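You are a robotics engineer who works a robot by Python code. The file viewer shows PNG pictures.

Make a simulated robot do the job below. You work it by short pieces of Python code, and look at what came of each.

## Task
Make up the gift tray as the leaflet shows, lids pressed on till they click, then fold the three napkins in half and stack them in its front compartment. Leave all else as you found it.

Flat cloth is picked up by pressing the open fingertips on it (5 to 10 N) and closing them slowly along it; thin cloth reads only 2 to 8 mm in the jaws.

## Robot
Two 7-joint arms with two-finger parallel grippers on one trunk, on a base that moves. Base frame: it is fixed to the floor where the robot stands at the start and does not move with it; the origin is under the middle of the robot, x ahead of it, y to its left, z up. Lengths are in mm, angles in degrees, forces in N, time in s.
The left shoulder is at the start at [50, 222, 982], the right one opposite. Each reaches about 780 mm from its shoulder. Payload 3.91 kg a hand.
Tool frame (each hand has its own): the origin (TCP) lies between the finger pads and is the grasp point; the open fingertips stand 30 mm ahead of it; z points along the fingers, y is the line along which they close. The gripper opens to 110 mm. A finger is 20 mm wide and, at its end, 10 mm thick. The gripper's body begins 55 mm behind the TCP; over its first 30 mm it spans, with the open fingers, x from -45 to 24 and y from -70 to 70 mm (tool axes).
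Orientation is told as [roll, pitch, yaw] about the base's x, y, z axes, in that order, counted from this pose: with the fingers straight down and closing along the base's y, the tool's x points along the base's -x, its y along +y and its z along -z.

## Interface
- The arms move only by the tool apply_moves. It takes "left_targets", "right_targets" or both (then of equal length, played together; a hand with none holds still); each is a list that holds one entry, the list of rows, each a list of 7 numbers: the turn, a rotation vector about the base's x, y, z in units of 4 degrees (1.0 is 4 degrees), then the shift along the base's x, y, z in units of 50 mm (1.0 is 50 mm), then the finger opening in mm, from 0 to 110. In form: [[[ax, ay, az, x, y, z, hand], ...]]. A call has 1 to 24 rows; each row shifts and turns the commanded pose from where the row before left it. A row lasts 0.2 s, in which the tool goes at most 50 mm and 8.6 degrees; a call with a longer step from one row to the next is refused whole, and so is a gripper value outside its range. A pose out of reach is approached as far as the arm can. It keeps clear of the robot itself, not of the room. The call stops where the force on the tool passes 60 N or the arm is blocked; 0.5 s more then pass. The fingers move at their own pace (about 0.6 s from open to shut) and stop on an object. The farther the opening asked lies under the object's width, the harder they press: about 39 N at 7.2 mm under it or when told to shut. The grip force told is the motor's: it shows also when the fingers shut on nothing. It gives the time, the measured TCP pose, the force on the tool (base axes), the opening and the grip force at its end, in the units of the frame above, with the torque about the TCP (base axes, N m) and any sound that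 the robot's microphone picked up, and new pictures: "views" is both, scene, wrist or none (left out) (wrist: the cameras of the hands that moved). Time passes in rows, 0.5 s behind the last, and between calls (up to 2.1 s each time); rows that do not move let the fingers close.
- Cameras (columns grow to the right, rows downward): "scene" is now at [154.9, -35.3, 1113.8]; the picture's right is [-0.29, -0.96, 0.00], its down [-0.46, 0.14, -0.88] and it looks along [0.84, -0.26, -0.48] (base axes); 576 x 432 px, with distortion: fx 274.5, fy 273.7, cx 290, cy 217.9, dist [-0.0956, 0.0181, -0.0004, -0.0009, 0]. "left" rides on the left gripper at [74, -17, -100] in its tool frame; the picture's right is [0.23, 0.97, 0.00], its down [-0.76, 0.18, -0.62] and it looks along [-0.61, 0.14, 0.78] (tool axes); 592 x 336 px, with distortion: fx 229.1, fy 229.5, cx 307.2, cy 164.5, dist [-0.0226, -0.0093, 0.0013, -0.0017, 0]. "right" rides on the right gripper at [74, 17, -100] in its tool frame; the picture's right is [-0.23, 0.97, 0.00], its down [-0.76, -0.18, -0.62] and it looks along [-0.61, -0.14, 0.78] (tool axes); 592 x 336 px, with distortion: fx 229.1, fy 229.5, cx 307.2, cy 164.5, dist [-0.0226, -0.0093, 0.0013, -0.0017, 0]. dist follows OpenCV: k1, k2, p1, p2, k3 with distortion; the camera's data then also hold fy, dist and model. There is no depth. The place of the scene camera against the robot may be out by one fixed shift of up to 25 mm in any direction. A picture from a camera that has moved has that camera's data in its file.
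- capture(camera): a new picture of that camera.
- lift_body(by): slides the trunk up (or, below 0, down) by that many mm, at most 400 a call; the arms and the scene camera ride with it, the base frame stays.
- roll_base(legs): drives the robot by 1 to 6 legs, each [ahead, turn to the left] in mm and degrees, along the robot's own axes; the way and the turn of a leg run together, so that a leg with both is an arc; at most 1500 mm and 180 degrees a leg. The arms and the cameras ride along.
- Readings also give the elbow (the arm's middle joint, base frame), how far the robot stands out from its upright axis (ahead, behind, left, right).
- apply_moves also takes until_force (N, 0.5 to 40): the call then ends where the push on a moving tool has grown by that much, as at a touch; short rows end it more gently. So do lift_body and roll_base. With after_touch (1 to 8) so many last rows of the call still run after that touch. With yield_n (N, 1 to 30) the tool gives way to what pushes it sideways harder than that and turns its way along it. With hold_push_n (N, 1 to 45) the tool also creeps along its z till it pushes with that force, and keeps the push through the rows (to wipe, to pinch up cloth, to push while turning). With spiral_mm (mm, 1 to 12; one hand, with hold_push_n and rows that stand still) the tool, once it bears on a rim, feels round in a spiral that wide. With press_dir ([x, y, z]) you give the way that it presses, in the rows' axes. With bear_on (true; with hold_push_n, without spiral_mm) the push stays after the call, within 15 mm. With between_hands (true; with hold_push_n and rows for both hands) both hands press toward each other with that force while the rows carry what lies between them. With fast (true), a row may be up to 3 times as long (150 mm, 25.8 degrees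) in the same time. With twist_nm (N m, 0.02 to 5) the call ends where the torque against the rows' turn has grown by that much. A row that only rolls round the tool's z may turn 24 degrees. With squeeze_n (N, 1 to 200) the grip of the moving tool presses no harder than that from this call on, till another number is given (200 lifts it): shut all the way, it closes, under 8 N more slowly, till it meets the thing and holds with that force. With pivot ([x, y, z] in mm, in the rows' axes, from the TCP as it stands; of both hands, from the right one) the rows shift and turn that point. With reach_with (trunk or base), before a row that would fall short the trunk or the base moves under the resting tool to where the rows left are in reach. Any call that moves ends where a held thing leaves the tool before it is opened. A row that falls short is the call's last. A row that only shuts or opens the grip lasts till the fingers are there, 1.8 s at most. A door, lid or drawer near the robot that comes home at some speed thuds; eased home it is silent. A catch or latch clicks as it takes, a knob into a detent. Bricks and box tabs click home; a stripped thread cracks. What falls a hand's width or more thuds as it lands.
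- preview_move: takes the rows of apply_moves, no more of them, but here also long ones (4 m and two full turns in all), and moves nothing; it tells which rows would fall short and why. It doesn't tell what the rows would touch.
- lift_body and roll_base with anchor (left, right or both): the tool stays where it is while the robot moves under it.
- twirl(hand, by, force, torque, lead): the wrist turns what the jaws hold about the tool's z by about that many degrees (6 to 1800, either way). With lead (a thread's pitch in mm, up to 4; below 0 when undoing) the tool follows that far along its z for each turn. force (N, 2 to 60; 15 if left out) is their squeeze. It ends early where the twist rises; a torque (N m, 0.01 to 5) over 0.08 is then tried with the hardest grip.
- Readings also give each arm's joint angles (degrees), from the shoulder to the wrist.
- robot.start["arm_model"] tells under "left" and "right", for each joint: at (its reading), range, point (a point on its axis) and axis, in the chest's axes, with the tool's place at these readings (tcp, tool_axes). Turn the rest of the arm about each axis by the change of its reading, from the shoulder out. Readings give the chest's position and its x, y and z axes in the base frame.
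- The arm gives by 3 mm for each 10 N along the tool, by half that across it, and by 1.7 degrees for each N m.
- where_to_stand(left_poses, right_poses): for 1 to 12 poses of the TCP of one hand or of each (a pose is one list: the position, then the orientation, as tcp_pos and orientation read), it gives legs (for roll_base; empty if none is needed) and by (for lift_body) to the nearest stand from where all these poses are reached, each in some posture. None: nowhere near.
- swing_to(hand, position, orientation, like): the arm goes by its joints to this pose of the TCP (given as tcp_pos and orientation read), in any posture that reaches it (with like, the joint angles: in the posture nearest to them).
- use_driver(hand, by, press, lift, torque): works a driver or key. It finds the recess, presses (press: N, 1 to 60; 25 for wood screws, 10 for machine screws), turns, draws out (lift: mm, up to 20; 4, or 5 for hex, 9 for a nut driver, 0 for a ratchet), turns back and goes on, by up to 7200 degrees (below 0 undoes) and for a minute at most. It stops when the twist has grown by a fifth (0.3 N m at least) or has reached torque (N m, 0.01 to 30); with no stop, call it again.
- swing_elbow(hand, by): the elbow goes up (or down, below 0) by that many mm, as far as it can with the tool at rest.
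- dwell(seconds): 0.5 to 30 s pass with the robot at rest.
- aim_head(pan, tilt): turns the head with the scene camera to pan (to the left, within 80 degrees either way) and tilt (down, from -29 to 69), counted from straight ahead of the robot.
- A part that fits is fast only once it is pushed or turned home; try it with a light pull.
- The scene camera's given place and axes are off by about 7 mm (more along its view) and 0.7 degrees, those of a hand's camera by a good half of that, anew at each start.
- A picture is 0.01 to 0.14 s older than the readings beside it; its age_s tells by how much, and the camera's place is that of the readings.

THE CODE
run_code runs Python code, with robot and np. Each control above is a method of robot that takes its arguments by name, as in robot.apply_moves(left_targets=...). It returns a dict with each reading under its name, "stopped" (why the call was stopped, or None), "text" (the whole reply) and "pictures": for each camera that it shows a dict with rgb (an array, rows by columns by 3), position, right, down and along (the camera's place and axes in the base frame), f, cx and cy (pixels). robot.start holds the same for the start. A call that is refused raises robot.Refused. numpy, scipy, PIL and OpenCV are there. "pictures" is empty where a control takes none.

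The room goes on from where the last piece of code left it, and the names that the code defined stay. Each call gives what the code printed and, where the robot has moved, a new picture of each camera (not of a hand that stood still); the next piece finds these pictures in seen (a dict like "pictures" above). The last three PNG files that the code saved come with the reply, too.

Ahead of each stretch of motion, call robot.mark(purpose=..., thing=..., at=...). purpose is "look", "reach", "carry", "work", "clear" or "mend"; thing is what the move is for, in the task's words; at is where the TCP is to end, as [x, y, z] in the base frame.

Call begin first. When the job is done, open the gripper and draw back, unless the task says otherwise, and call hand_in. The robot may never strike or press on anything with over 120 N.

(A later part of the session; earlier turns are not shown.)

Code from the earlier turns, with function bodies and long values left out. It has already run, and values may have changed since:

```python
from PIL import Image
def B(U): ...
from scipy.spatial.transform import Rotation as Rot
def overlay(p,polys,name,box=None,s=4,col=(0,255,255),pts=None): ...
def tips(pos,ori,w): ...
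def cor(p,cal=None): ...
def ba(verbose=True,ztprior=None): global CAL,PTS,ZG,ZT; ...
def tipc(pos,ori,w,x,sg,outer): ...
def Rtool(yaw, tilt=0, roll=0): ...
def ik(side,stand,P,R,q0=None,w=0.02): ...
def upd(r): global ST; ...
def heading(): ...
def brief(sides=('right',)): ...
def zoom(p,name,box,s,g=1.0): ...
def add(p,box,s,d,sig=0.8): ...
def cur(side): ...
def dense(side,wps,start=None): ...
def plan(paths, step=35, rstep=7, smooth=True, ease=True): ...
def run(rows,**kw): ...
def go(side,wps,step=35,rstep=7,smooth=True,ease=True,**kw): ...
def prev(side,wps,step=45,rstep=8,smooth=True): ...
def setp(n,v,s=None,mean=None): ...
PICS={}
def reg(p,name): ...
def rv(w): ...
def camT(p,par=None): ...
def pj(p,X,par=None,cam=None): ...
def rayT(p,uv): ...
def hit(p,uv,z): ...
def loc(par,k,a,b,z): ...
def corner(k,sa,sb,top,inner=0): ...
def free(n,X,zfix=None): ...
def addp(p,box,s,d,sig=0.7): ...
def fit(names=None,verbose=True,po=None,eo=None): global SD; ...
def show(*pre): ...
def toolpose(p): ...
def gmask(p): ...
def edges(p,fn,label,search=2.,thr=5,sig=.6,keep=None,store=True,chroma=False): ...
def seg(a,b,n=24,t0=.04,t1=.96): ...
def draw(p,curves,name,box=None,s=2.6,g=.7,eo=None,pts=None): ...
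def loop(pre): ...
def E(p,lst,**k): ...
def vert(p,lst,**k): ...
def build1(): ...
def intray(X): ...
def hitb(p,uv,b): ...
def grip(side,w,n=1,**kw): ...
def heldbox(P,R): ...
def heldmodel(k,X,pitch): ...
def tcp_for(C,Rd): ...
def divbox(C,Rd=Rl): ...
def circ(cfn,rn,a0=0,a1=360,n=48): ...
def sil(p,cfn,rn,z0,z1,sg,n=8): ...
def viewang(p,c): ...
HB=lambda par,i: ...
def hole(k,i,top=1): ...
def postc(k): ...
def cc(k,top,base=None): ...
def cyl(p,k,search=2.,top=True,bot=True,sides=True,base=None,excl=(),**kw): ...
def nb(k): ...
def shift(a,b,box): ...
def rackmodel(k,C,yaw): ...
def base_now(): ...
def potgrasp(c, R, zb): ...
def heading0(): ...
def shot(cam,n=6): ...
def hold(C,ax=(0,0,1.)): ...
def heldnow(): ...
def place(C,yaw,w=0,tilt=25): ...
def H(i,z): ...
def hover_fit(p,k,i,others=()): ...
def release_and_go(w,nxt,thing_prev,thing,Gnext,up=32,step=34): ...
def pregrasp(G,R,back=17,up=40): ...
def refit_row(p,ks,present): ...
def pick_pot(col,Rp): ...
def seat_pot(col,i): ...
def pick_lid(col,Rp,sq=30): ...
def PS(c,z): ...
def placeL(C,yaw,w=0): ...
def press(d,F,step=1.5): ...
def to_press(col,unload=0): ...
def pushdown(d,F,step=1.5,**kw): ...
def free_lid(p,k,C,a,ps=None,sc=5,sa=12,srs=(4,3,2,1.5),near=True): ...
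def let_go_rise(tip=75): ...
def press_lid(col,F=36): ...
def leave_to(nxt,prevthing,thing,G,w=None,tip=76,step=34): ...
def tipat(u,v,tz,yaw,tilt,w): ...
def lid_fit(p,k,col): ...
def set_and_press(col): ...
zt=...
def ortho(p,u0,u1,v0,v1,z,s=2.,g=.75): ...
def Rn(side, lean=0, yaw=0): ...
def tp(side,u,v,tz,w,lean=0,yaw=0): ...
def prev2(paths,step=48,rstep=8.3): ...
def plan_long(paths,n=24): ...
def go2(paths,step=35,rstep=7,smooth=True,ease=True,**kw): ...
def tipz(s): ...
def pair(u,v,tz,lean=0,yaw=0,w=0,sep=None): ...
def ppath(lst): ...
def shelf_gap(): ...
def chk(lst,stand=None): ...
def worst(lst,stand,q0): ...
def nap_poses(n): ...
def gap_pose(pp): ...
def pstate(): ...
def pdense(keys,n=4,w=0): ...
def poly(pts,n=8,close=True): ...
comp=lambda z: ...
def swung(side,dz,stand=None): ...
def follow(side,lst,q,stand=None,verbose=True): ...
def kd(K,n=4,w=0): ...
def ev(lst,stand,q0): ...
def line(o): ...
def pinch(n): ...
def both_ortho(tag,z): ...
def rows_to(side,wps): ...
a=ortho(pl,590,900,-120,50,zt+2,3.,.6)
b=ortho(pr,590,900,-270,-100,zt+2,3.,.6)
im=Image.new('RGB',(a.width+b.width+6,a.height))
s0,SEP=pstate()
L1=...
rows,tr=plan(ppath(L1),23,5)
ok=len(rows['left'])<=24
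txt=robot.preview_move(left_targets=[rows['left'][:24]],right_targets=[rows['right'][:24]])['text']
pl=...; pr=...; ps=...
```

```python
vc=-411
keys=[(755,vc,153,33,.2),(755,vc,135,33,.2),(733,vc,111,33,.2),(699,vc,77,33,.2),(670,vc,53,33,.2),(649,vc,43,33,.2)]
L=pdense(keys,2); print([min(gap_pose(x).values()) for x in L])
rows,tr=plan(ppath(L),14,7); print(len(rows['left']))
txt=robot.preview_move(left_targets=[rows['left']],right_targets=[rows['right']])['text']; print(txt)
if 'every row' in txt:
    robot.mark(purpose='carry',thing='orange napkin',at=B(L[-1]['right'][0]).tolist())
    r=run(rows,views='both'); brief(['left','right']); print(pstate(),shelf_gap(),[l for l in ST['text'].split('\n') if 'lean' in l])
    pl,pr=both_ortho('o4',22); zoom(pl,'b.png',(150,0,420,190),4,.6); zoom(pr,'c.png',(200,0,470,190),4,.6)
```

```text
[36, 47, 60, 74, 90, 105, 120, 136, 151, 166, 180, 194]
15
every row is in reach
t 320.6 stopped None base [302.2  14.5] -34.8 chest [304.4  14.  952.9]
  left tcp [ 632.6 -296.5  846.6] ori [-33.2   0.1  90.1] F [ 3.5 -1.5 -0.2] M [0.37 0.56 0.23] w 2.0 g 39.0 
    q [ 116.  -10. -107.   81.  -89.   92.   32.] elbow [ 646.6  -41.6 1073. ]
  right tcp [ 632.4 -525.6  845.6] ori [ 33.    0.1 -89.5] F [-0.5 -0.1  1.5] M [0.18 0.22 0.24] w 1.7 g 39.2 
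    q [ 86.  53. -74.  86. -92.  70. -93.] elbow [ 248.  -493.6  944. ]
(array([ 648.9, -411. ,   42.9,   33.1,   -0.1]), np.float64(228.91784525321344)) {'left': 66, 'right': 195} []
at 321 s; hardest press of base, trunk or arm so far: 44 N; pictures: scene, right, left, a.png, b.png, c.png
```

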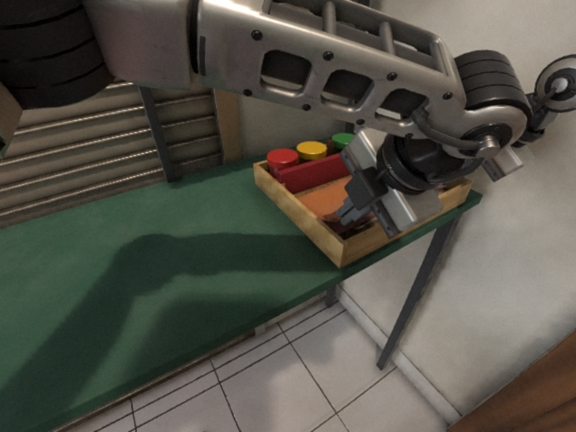

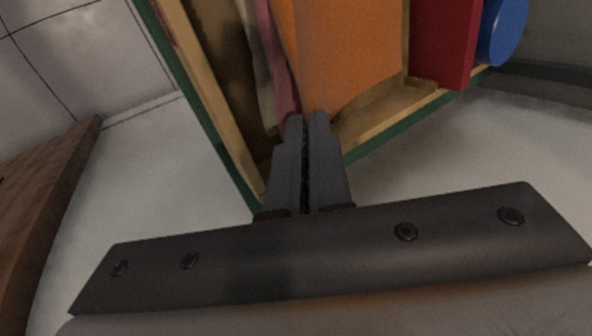

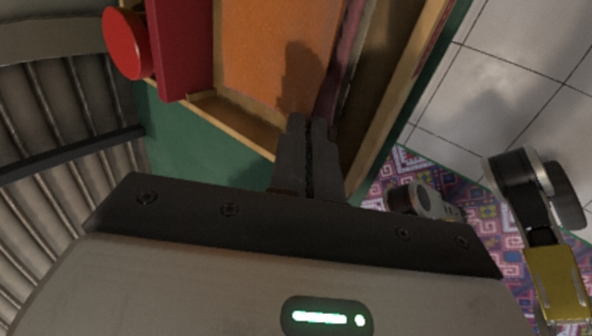

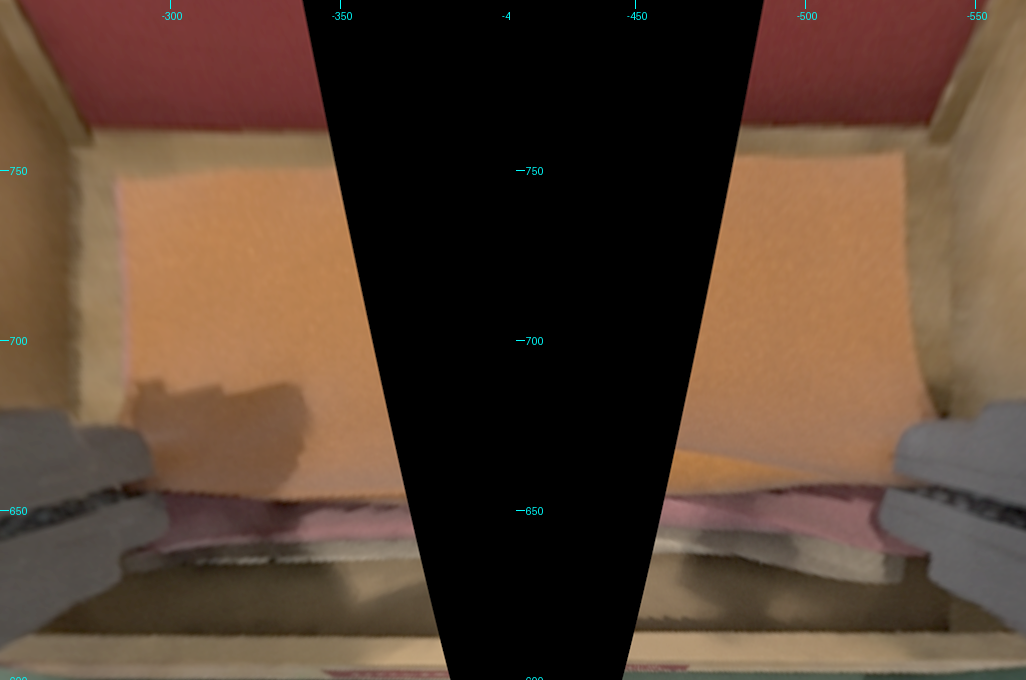

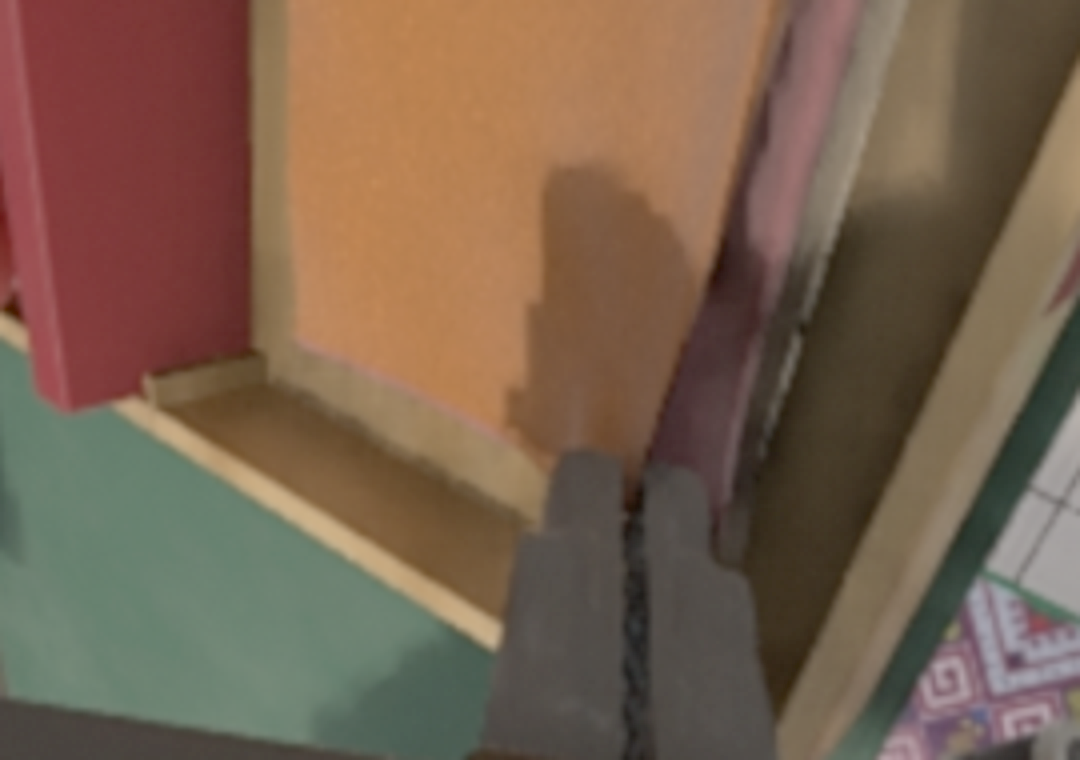

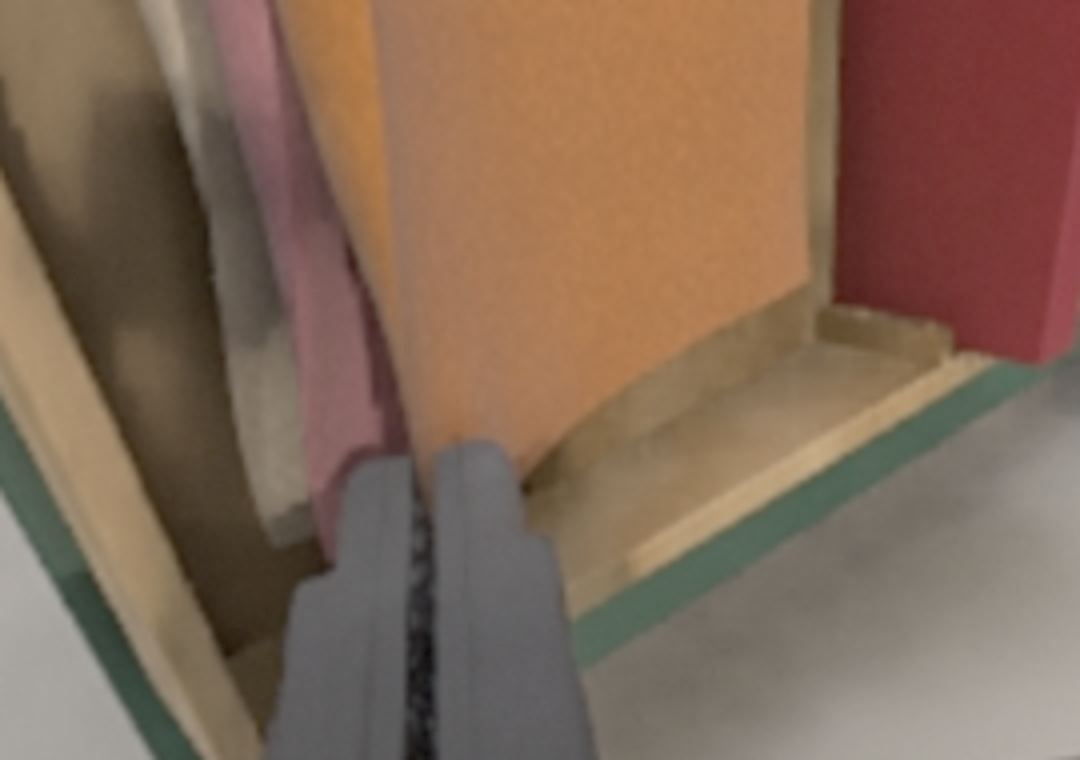

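```python
L=[pair(641,vc,56,33,.2,w=16),pair(639,vc+5,80,32,-.5,w=22)]+[pair(*k,w=w) for k,w in(((642,-375,115,28,-2),40),((660,-290,140,20,-8),60),((680,-170,150,10,-16),70))]
print([min(gap_pose(x).values()) for x in L])
for s in('left','right'): follow(s,L,np.array(ST[s+'_joint angles'],float))
rows,tr=plan(ppath(L),30,7); print(len(rows['left']))
txt=robot.preview_move(left_targets=[rows['left']],right_targets=[rows['right']])['text']; print(txt)
if 'every row' in txt and min(min(gap_pose(x).values()) for x in L)>30:
    robot.mark(purpose='clear',thing='orange napkin',at=B(L[-1]['right'][0]).tolist())
    r=run({s:[[0,0,0,0,0,0,16]] for s in('left','right')})
    r=run(rows,views='both'); brief(['left','right']); print(pstate(),shelf_gap(),[l for l in ST['text'].split('\n') if 'lean' in l])
    ps=reg(shot('scene'),'f0s'); pl=reg(shot('left'),'f0l'); pr=reg(shot('right'),'f0r')
    c=pj(ps,[720,-406,zt+30])[0].astype(int); zoom(ps,'a.png',(c[0]-125,c[1]-75,c[0]+125,c[1]+85),4.2,.75)
    ortho(ps,590,880,-580,-230,zt+24,2.6,.75).save('b.png')
```

```text
[191, 174, 139, 78, 42]
  left err 0 margins [ 46  12  42  30  76  13 140] elbow vmin [ 642.  -42. 1079.] umax [ 738.  224. 1076.] first [ 642.  -42. 1079.] last [ 738.  224. 1076.]
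  right err 0 margins [61 44 69 52 73 12 79] elbow vmin [ 243. -494.  949.] umax [ 388. -424. 1047.] first [ 243. -494.  949.] last [ 388. -424. 1047.]
12
every row is in reach
t 324.0 stopped None base [302.2  14.5] -34.8 chest [304.4  13.8 953.8]
  left tcp [705.9 -58.8 957.2] ori [-10.2   0.   74.2] F [ 1.3 -0.6  0.5] M [0.23 0.16 0.13] w 70.0 g 0.0 
    q [124.  45. -91. 114. -68. 101.  -1.] elbow [ 736.7  224.2 1079. ]
  right tcp [ 643.3 -279.2  958.2] ori [   9.9   -0.2 -106.1] F [-0.5 -2.2  0.8] M [0.35 0.02 0.08] w 68.7 g 0.0 
    q [111.  22. -81.  90. -78. 100. -38.] elbow [ 383.2 -423.2 1059. ]
(array([ 679.7, -170.5,  150.1,   10. ,  -15.9]), np.float64(229.23356823868235)) {'left': 42, 'right': 76} []
at 324 s; hardest press of base, trunk or arm so far: 44 N; pictures: scene, right, left, a.png, b.png
```

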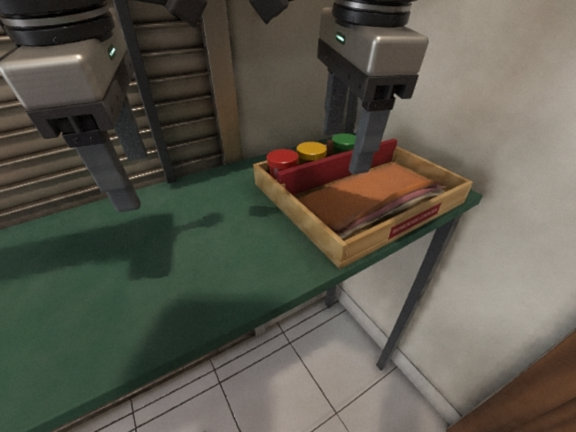

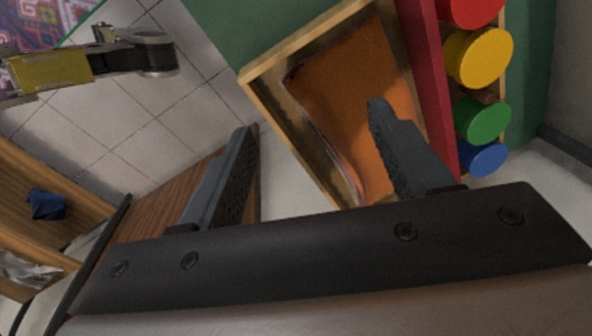

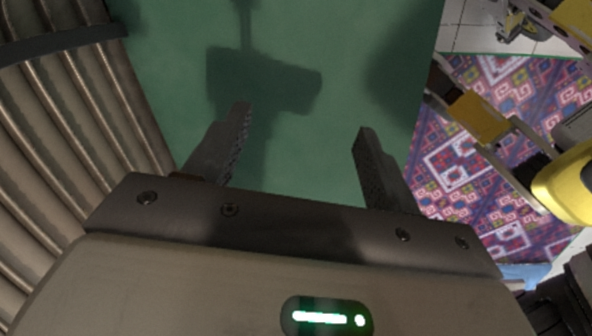

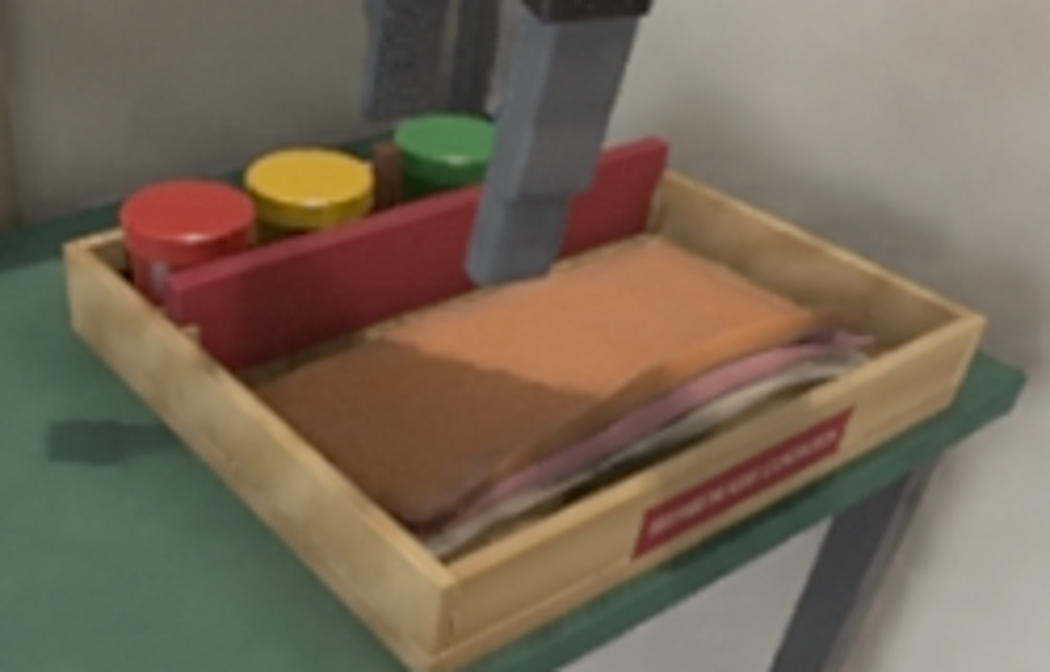

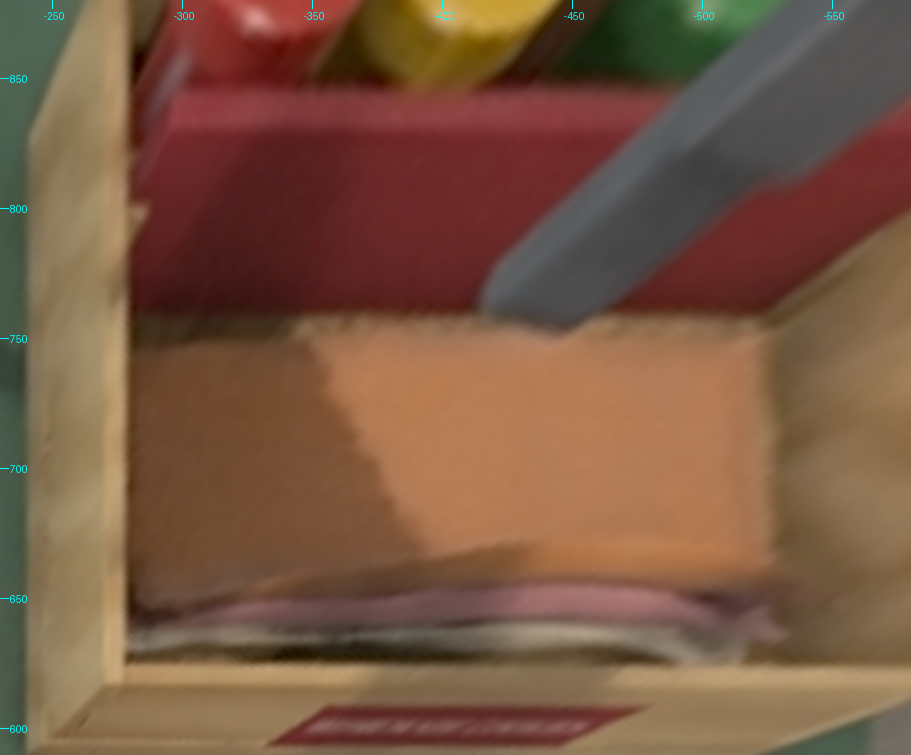

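```python
pr=reg(shot('right',10),'f1r'); ps=reg(shot('scene',10),'f1s')
zoom(pr,'a.png',(230,0,530,220),3.6,.55)
ortho(pr,590,880,-580,-230,zt+26,2.8,.55).save('b.png')
zoom(ps,'c.png',(290,150,470,255),6,.7)
```

```text
at 324 s; hardest press of base, trunk or arm so far: 44 N; pictures: a.png, b.png, c.png
```

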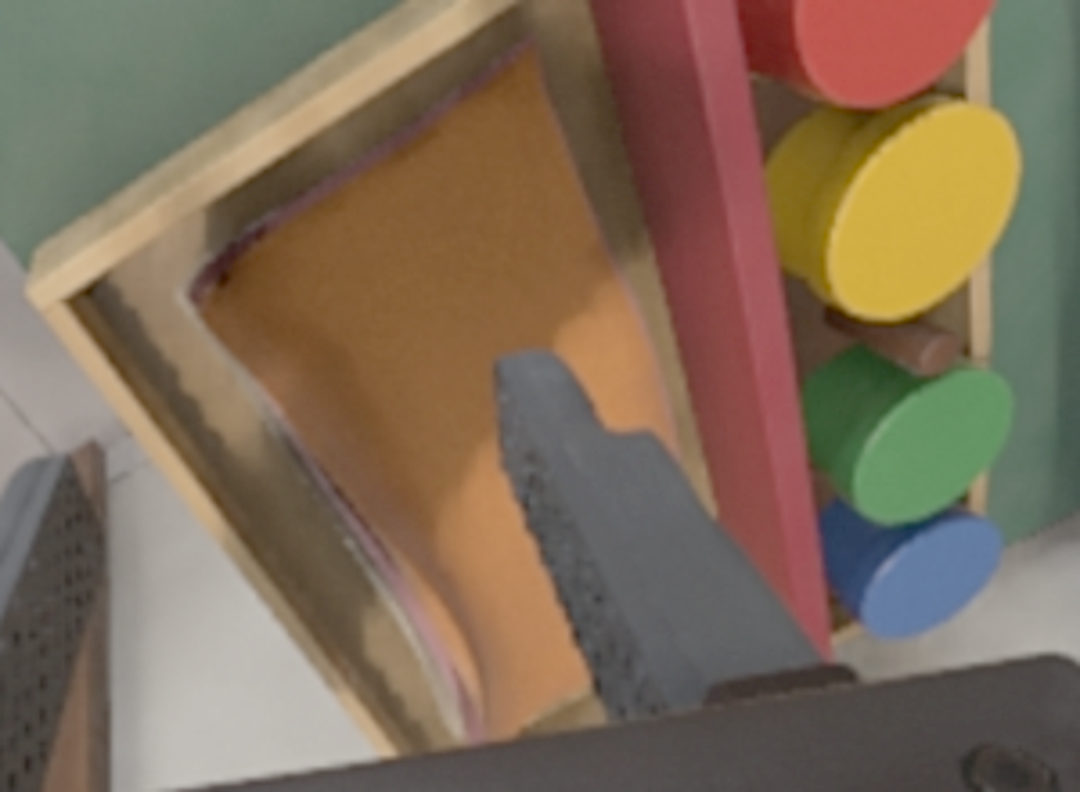

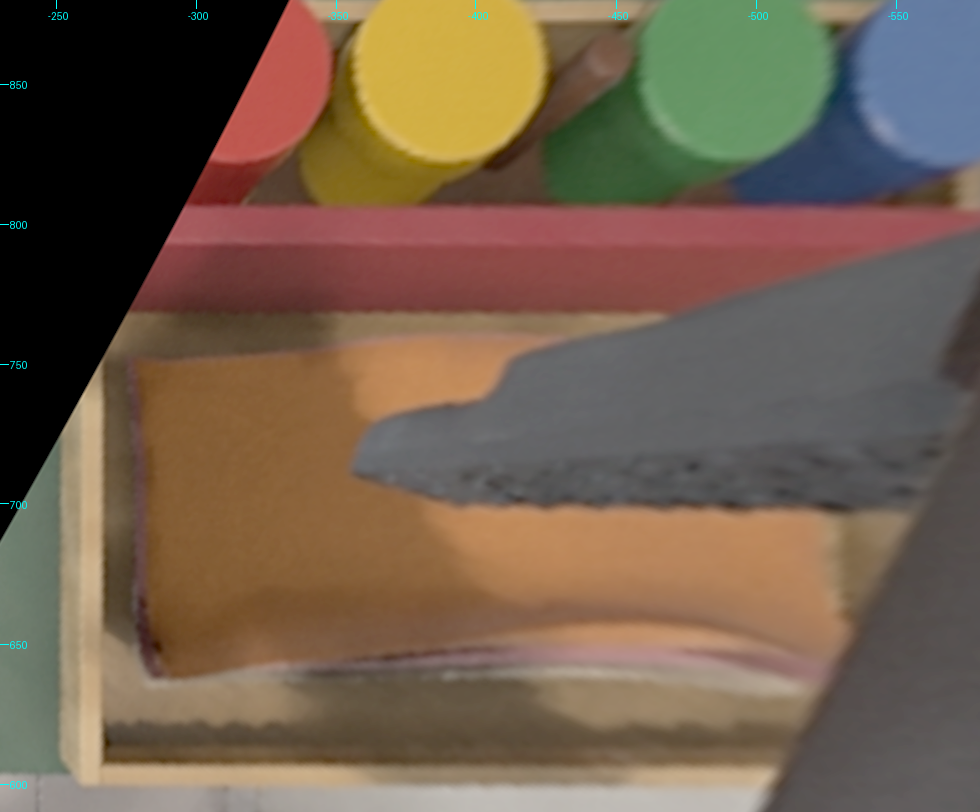

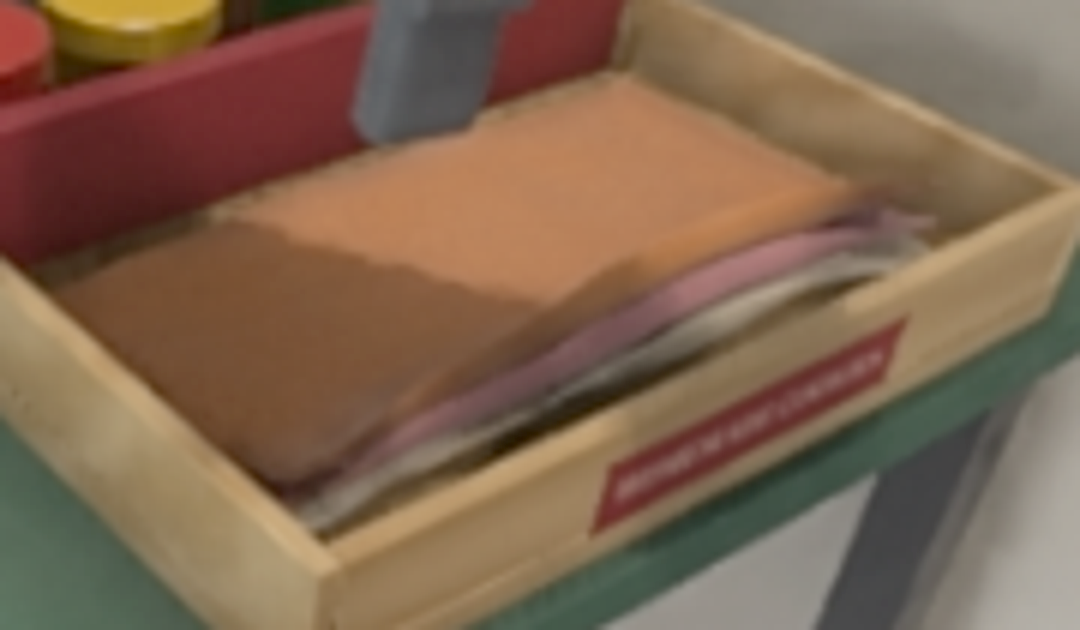

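```python
ims=[Image.fromarray((255*(PICS[k]['rgb']/255.)**.8).astype(np.uint8)) for k in('S0','S1','S2','S3')]
im=Image.new('RGB',(1152,864))
for i,x in enumerate(ims): im.paste(x,((i%2)*576,(i//2)*432))
im.save('a.png')
import glob; print(sorted(glob.glob('*.png'))[:80])
```

```text
['a.png', 'b.png', 'c.png', 's.png']
at 324 s; hardest press of base, trunk or arm so far: 44 N; pictures: a.png
```

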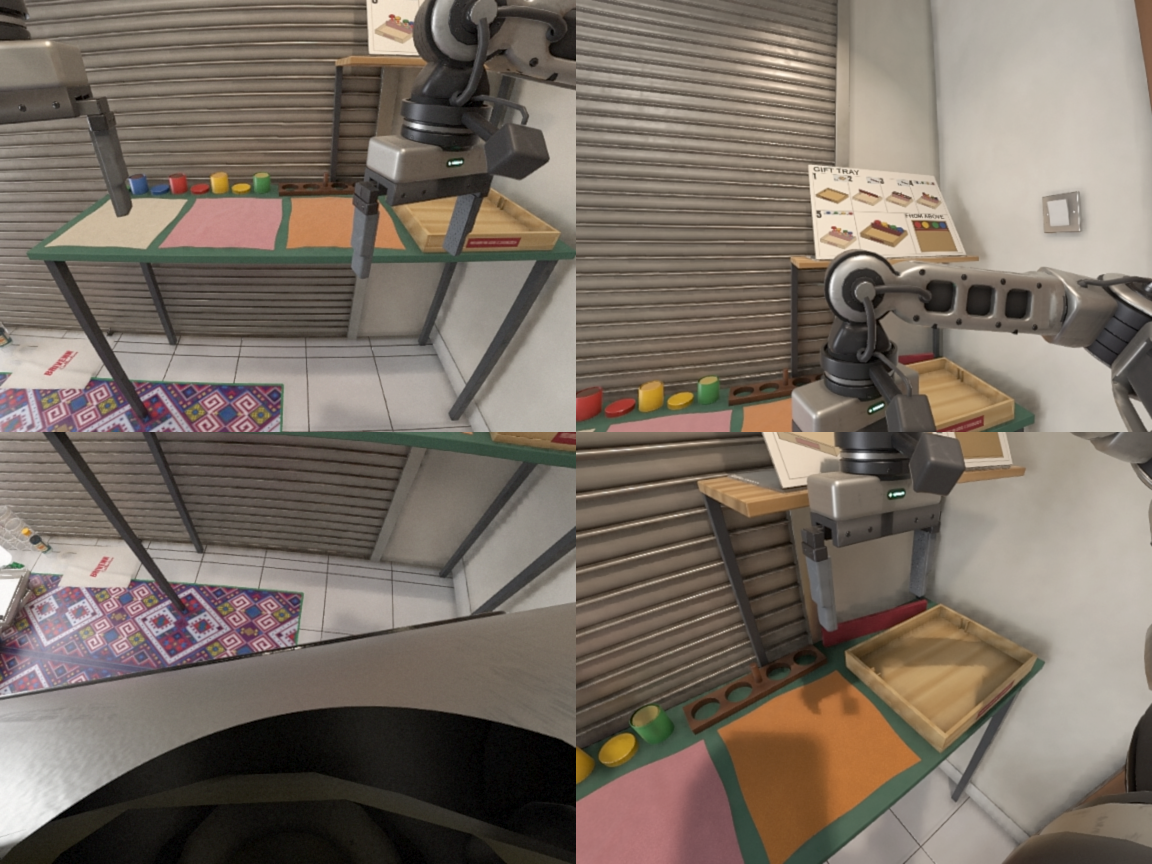

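```python
zoom(PICS['S1'],'a.png',(228,158,396,266),6.5,1.1)
```

```text
at 324 s; hardest press of base, trunk or arm so far: 44 N; pictures: a.png
```

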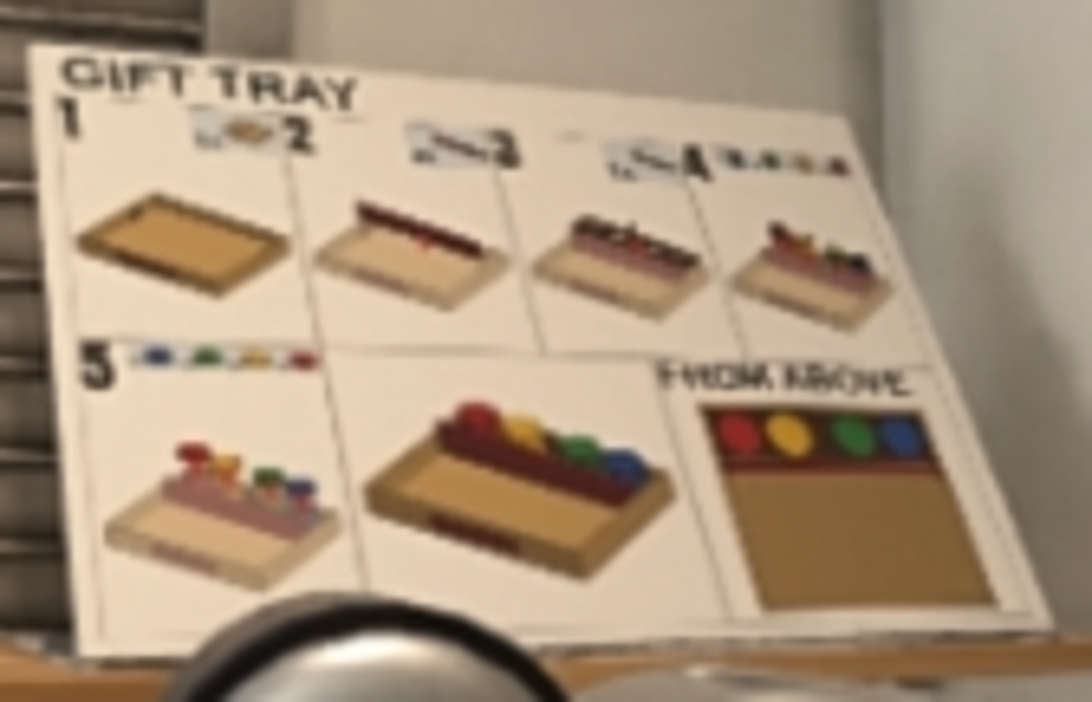

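Request:
hand_in()

```text
Handed in.
```

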